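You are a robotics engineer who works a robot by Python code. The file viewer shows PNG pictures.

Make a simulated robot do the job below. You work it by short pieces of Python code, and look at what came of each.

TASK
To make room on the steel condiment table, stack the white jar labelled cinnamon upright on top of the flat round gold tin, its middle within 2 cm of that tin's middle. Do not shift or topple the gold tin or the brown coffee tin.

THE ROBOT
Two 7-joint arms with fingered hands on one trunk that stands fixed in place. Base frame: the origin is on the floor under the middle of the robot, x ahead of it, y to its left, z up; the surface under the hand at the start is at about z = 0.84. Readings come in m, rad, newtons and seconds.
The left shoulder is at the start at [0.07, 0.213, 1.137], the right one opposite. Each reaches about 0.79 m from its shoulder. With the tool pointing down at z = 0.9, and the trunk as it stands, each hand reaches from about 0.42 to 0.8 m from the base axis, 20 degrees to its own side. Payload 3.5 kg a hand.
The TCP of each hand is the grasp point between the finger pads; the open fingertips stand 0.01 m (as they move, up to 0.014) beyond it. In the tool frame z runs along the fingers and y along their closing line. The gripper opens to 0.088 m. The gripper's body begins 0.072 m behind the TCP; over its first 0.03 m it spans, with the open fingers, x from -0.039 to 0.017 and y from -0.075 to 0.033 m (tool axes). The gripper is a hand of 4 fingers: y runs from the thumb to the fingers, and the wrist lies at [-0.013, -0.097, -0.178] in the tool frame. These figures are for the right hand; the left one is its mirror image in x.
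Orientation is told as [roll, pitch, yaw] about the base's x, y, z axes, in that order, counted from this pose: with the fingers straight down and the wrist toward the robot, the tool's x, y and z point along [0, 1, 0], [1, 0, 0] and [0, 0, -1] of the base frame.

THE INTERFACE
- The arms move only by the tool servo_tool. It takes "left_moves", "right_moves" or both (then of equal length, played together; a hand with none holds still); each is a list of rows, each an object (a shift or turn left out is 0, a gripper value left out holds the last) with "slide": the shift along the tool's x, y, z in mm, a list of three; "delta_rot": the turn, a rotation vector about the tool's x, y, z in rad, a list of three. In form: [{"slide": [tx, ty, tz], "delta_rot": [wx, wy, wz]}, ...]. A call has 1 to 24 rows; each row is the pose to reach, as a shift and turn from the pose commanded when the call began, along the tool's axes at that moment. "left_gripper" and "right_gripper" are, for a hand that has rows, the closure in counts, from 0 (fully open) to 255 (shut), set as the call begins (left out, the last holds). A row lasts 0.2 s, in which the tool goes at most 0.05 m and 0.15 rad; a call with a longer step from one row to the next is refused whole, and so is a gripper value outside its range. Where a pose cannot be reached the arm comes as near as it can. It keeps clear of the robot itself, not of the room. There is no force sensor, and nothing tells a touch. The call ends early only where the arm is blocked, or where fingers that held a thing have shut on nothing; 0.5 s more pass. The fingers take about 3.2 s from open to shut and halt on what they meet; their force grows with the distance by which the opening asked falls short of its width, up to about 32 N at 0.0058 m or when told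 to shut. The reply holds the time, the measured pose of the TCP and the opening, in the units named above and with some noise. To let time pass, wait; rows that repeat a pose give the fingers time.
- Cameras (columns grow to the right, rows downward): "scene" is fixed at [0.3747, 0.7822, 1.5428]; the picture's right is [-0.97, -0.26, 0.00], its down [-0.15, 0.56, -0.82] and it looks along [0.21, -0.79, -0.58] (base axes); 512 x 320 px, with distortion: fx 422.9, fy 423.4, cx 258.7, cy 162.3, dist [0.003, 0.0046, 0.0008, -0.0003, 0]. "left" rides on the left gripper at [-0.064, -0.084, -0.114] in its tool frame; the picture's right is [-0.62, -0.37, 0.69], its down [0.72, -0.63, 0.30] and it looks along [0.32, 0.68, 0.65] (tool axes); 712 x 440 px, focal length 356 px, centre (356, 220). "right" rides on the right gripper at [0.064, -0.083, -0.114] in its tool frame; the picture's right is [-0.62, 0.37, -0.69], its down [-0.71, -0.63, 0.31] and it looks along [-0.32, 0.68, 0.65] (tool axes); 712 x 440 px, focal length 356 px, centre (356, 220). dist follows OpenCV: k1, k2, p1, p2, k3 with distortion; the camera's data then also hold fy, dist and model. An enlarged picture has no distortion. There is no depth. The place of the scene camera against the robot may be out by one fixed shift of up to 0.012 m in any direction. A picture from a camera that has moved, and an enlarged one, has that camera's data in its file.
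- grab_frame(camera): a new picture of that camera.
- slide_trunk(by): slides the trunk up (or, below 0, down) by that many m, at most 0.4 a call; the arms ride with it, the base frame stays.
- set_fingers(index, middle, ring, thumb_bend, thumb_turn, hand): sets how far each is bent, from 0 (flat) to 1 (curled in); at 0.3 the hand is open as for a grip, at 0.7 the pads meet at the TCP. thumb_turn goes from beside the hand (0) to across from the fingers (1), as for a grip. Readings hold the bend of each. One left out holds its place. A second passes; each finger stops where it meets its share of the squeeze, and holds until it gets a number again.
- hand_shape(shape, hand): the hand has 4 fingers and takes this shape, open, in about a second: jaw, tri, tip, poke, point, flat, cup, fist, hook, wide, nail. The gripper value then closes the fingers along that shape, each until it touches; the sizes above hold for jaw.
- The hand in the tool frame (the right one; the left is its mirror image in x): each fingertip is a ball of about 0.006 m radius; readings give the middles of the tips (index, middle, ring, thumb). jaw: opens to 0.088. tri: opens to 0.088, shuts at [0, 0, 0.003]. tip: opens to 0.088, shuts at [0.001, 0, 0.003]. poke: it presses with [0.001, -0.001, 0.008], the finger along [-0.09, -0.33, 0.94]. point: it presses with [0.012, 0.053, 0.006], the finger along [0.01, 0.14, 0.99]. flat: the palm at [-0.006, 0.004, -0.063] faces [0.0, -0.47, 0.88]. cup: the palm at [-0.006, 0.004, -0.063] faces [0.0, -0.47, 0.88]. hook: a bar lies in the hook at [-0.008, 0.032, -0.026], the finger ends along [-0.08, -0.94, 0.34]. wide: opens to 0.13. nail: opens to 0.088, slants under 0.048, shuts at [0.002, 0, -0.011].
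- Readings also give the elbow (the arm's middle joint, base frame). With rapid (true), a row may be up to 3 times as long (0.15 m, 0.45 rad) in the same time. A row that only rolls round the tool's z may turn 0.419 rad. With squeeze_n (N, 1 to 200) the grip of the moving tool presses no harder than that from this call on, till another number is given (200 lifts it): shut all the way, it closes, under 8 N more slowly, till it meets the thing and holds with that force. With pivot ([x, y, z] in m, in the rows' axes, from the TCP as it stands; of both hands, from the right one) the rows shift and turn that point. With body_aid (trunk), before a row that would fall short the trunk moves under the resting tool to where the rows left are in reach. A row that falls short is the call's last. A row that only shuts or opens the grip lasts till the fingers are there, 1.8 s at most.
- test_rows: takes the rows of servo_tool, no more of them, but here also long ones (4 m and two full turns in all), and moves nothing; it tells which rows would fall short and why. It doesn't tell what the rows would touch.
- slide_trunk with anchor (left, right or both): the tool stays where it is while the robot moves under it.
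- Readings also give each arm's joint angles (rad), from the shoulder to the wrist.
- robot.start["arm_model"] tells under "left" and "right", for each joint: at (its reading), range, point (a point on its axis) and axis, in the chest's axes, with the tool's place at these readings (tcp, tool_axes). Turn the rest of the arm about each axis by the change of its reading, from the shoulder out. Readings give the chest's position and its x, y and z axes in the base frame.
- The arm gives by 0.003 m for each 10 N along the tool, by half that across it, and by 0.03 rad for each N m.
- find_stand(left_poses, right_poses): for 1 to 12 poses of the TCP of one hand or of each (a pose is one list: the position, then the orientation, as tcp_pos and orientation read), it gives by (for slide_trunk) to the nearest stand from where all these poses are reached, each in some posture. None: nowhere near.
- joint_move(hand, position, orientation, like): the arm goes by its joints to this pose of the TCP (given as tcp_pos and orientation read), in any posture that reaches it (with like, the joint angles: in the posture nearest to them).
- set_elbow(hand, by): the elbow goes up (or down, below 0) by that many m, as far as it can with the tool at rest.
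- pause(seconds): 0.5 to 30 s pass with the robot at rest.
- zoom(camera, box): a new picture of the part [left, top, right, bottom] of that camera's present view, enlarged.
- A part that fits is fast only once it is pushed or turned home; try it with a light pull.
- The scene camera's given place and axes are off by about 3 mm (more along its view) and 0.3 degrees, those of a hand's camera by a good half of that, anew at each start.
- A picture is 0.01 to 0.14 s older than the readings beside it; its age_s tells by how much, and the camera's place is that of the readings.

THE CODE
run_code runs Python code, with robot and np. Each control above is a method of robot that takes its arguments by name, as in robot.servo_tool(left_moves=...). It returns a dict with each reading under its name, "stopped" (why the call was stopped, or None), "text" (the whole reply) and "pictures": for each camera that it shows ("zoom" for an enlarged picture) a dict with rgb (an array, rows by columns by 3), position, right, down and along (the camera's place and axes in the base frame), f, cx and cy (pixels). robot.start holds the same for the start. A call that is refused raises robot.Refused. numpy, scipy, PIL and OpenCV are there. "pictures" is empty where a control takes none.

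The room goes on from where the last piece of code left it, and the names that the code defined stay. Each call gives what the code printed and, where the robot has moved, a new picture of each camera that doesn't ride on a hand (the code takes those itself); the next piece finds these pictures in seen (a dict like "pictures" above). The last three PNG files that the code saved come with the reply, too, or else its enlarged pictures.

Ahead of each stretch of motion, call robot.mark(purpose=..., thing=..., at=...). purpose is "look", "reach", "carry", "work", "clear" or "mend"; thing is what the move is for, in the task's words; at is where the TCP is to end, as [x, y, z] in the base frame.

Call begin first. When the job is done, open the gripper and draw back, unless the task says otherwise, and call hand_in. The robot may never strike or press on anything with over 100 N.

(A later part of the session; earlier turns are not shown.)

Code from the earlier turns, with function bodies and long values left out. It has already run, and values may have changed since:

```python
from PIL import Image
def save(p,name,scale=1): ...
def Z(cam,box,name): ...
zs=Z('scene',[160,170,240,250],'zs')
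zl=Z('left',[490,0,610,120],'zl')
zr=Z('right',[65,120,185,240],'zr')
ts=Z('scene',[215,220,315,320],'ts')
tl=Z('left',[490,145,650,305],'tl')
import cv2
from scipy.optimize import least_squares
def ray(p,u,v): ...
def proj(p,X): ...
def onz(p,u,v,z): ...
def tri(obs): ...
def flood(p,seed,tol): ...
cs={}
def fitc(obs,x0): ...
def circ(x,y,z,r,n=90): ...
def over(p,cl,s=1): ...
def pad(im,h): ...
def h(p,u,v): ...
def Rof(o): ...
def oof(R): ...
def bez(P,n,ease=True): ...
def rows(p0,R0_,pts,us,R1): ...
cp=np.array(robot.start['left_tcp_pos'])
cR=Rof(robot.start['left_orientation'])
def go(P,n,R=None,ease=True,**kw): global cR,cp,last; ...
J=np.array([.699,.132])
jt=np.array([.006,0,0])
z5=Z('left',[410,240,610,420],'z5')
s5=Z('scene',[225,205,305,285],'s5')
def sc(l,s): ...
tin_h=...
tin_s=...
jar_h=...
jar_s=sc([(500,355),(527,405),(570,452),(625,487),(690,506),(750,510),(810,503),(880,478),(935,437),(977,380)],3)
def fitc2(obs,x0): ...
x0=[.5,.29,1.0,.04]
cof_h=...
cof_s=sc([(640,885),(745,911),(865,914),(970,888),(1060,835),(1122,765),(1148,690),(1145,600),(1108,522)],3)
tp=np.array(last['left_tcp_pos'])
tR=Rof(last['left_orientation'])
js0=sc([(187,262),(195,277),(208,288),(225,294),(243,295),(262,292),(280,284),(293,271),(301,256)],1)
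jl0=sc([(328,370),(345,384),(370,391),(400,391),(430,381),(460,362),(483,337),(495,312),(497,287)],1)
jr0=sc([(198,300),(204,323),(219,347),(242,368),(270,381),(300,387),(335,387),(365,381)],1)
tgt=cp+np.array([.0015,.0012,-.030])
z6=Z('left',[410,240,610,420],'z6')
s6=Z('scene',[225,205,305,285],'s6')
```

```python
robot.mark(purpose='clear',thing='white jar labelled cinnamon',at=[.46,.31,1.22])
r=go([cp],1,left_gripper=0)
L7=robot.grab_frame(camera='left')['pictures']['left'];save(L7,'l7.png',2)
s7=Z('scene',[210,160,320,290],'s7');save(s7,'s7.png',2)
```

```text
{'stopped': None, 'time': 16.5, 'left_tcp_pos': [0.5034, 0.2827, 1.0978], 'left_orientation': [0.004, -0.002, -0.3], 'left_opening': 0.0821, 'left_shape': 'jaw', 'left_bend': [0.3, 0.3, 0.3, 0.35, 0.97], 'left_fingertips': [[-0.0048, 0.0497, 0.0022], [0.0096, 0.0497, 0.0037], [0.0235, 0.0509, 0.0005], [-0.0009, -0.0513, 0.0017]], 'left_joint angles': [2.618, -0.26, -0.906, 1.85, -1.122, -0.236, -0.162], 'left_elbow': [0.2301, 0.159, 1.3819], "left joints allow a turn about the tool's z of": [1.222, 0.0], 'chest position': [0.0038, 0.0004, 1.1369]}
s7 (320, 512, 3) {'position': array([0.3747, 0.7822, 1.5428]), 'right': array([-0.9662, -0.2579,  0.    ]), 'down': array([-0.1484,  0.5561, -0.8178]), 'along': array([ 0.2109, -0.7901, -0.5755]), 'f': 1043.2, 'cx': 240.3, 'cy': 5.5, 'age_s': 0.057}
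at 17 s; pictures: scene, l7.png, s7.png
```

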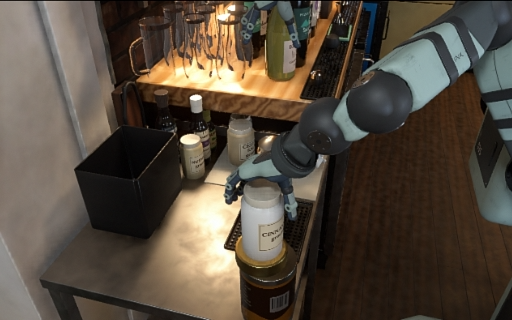

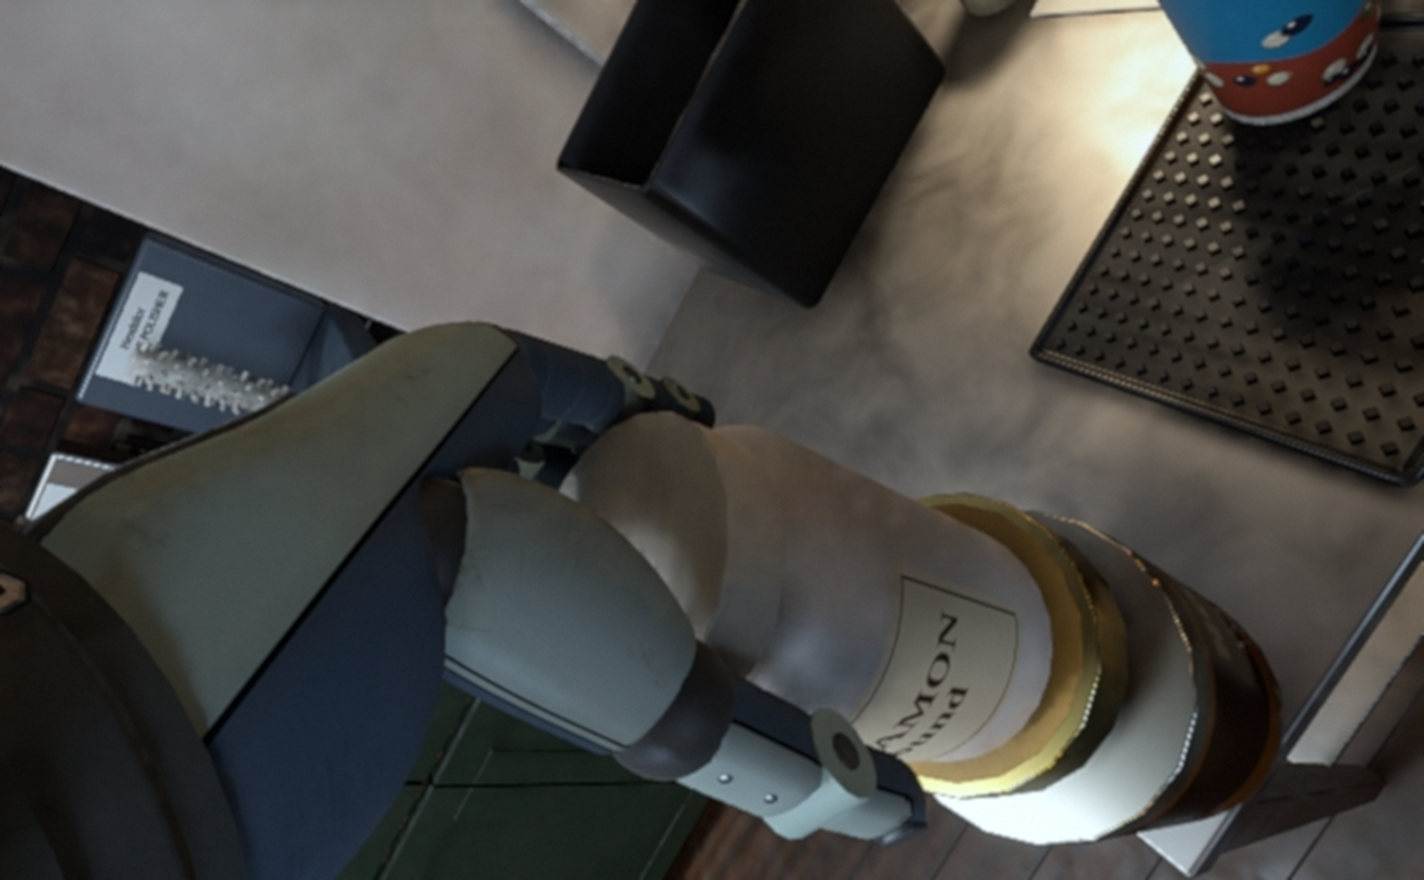

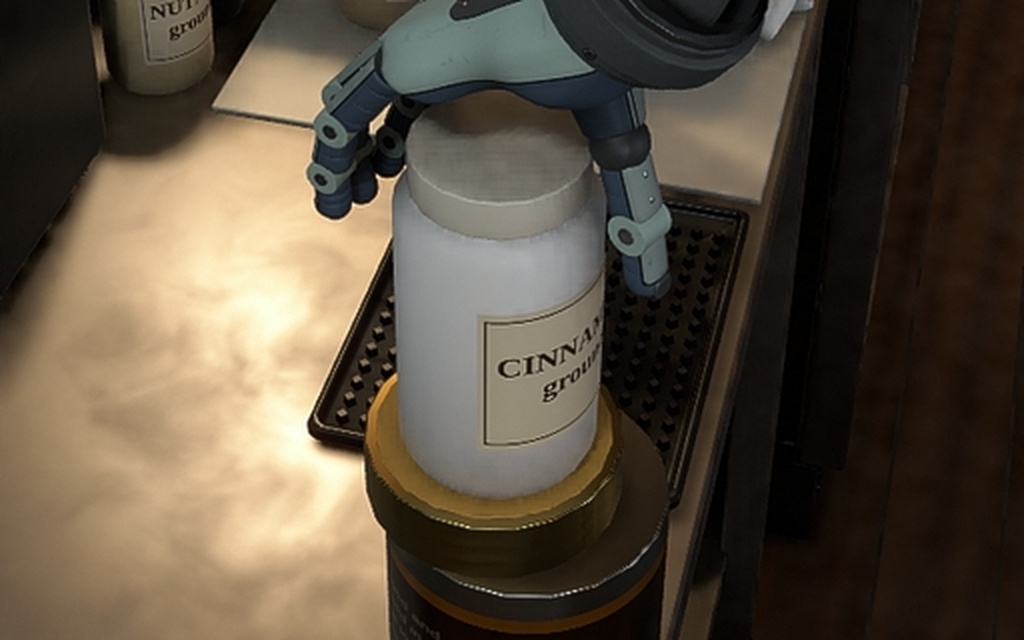

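```python
b_=cp+cR@np.array([0,-.003,0])
P=[[b_[0],b_[1],1.16],[b_[0],b_[1],1.20],[b_[0],b_[1],1.21],[.47,.305,1.235]]
pts,us=bez([cp]+P,9);print(pts.round(4))
tx=robot.test_rows(left_moves=rows(cp,cR,pts,us,cR))['text'];print(tx)
if 'every row' in tx:
    robot.mark(purpose='clear',thing='white jar labelled cinnamon',at=P[-1])
    r=go(P,9)
    ts2=Z('scene',[215,220,315,320],'ts2')
    Image.fromarray(np.hstack([ts['rgb'],ts2['rgb']]).astype('uint8')).resize((1843,576)).save('ts2.png')
    s8=Z('scene',[210,160,320,290],'s8');save(s8,'s8.png',2)
    L8=robot.grab_frame(camera='left')['pictures']['left'];save(L8,'l8.png',2)
```

```text
[[0.5035 0.2835 1.1003]
 [0.5029 0.2837 1.1144]
 [0.5022 0.284  1.1349]
 [0.5013 0.2843 1.1592]
 [0.4996 0.2853 1.1846]
 [0.4939 0.289  1.2078]
 [0.4829 0.2963 1.2234]
 [0.4736 0.3026 1.232 ]
 [0.47   0.305  1.235 ]]
every row is in reach
left fingertips at the last pose, as now bent (base frame): [[0.514, 0.285, 1.235], [0.519, 0.299, 1.234], [0.524, 0.311, 1.237], [0.42, 0.318, 1.236]]
{'stopped': None, 'time': 21.4, 'left_tcp_pos': [0.4687, 0.3052, 1.2365], 'left_orientation': [0.004, -0.002, -0.3], 'left_opening': 0.0821, 'left_shape': 'jaw', 'left_bend': [0.3, 0.3, 0.3, 0.35, 0.97], 'left_fingertips': [[-0.0048, 0.0497, 0.0022], [0.0096, 0.0497, 0.0037], [0.0226, 0.0505, 0.0005], [-0.0009, -0.0513, 0.0017]], 'left_joint angles': [2.868, -0.133, -0.925, 1.541, -1.262, -0.63, 0.086], 'left_elbow': [0.1683, 0.1995, 1.4175], "left joints allow a turn about the tool's z of": [0.698, -0.349], 'chest position': [0.0032, 0.0022, 1.1376]}
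ts2 (320, 512, 3) {'position': array([0.3747, 0.7822, 1.5428]), 'right': array([-0.9662, -0.2579,  0.    ]), 'down': array([-0.1484,  0.5561, -0.8178]), 'along': array([ 0.2109, -0.7901, -0.5755]), 'f': 1357.3, 'cx': 235.7, 'cy': -185.1, 'age_s': 0.104}
s8 (320, 512, 3) {'position': array([0.3747, 0.7822, 1.5428]), 'right': array([-0.9662, -0.2579,  0.    ]), 'down': array([-0.1484,  0.5561, -0.8178]), 'along': array([ 0.2109, -0.7901, -0.5755]), 'f': 1043.2, 'cx': 240.3, 'cy': 5.5, 'age_s': 0.107}
at 22 s; pictures: scene, ts2.png, s8.png, l8.png
```

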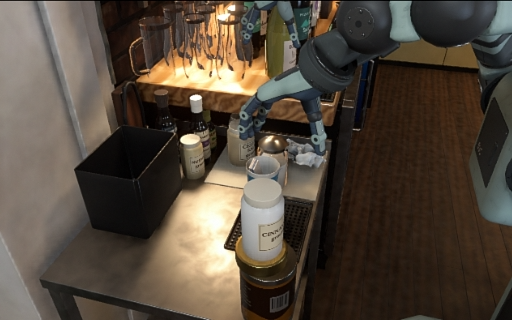

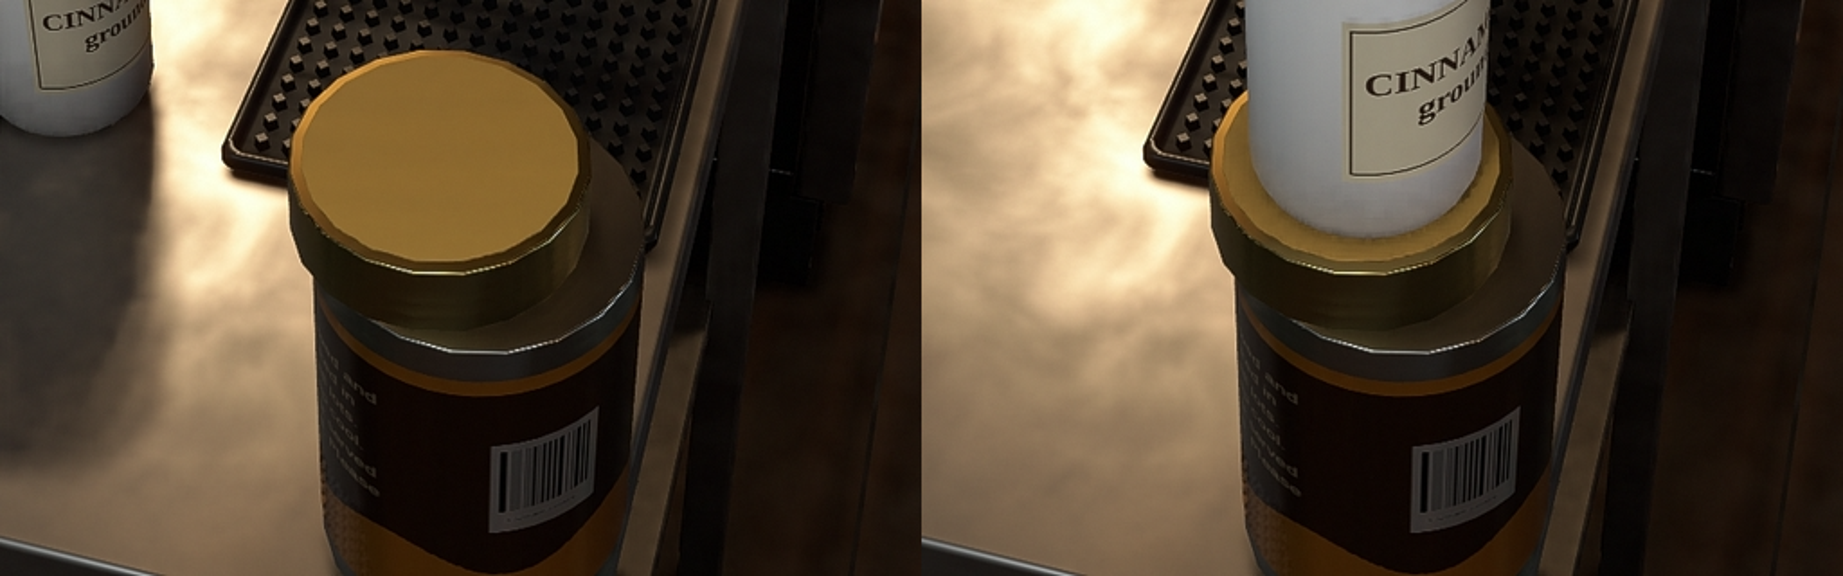

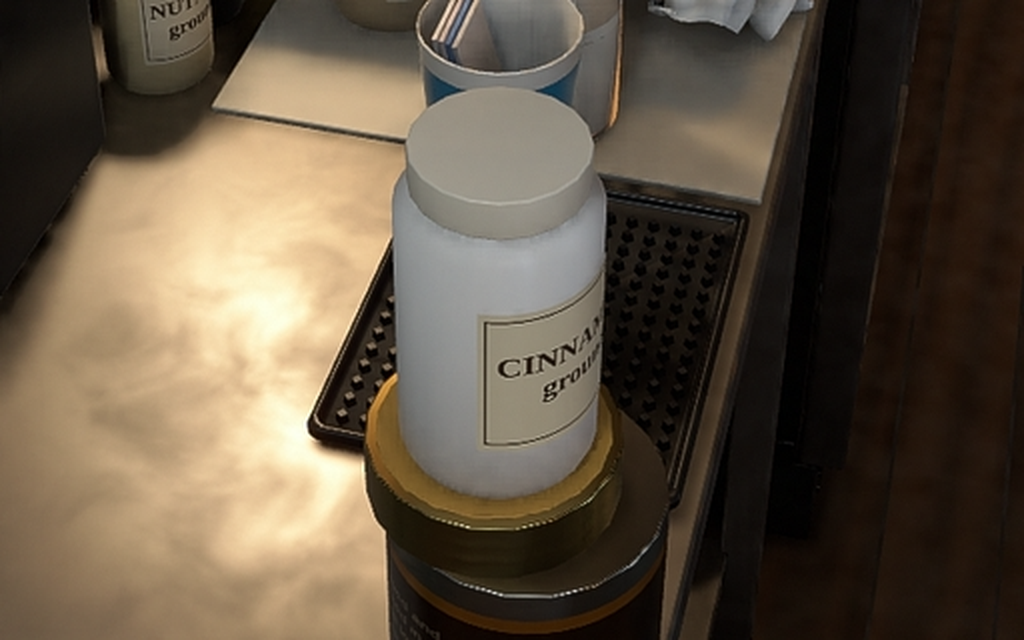

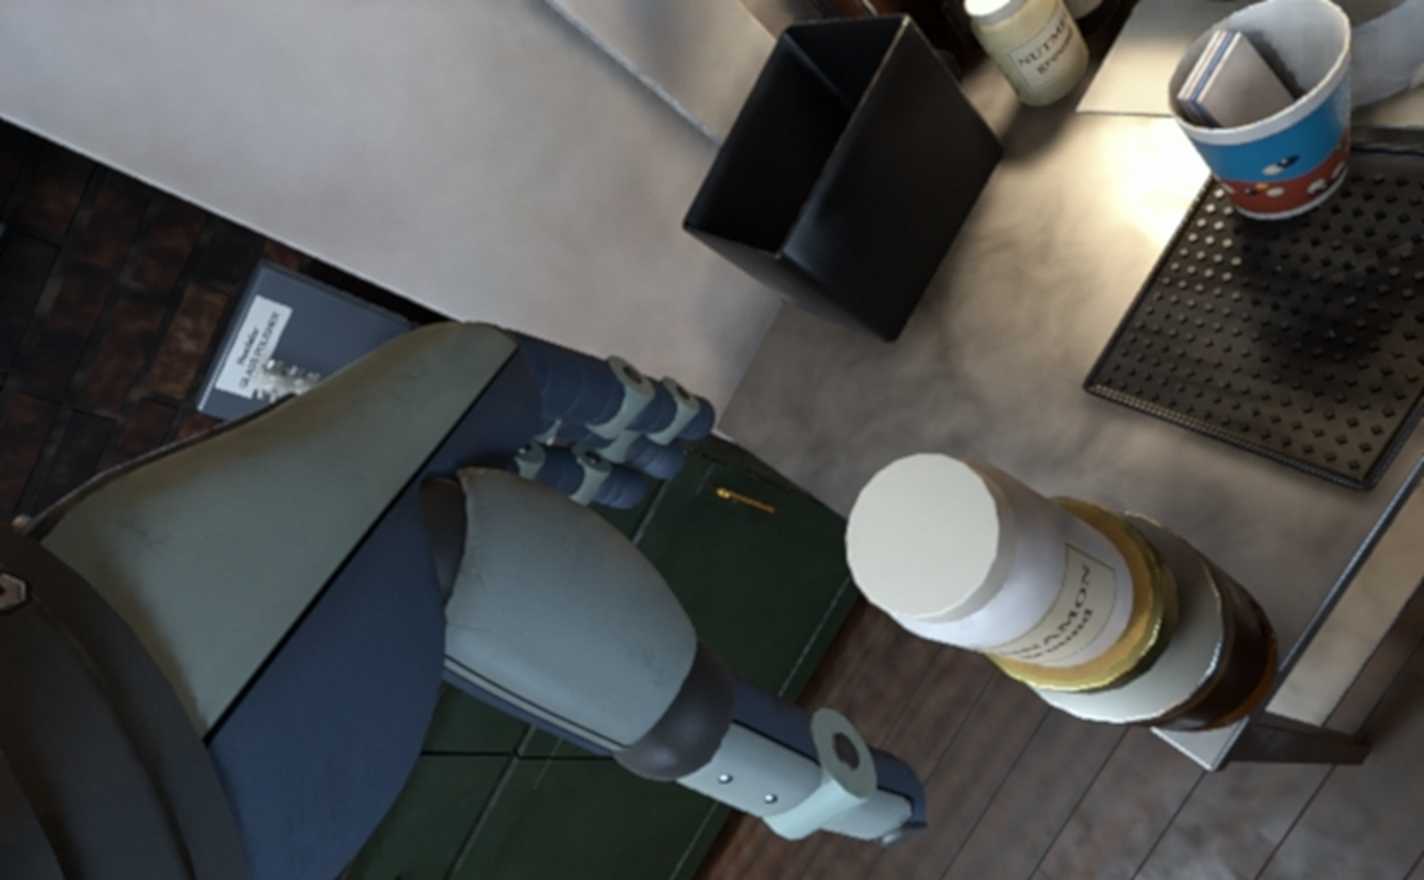

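```python
X,e=tri([h(s8,500,145),h(L8,923,536)]);print(X,e,'offset from tin middle',np.linalg.norm(X[:2]-np.array([.5044,.2876])))
for n,(a0,a1,b0,b1) in {'gold':(140,185,175,320),'coffee':(215,305,255,345)}.items():
    A=cv2.cvtColor(np.asarray(ts['rgb']).astype('uint8'),cv2.COLOR_RGB2GRAY);B=cv2.cvtColor(np.asarray(ts2['rgb']).astype('uint8'),cv2.COLOR_RGB2GRAY)
    m=cv2.matchTemplate(B[a0-8:a1+8,b0-8:b1+8],A[a0:a1,b0:b1],cv2.TM_CCOEFF_NORMED);print(n,'shift px',np.array(cv2.minMaxLoc(m)[3])-8,m.max())
```

```text
[0.50056394 0.28783315 1.13273268] [0.0, 0.0] offset from tin middle 0.0038431358064507913
gold shift px [0 0] 0.94664216
coffee shift px [0 0] 0.9979199
at 22 s; pictures: none, as the robot has not moved
```

Request:
hand_in()

```text
Handed in.
```

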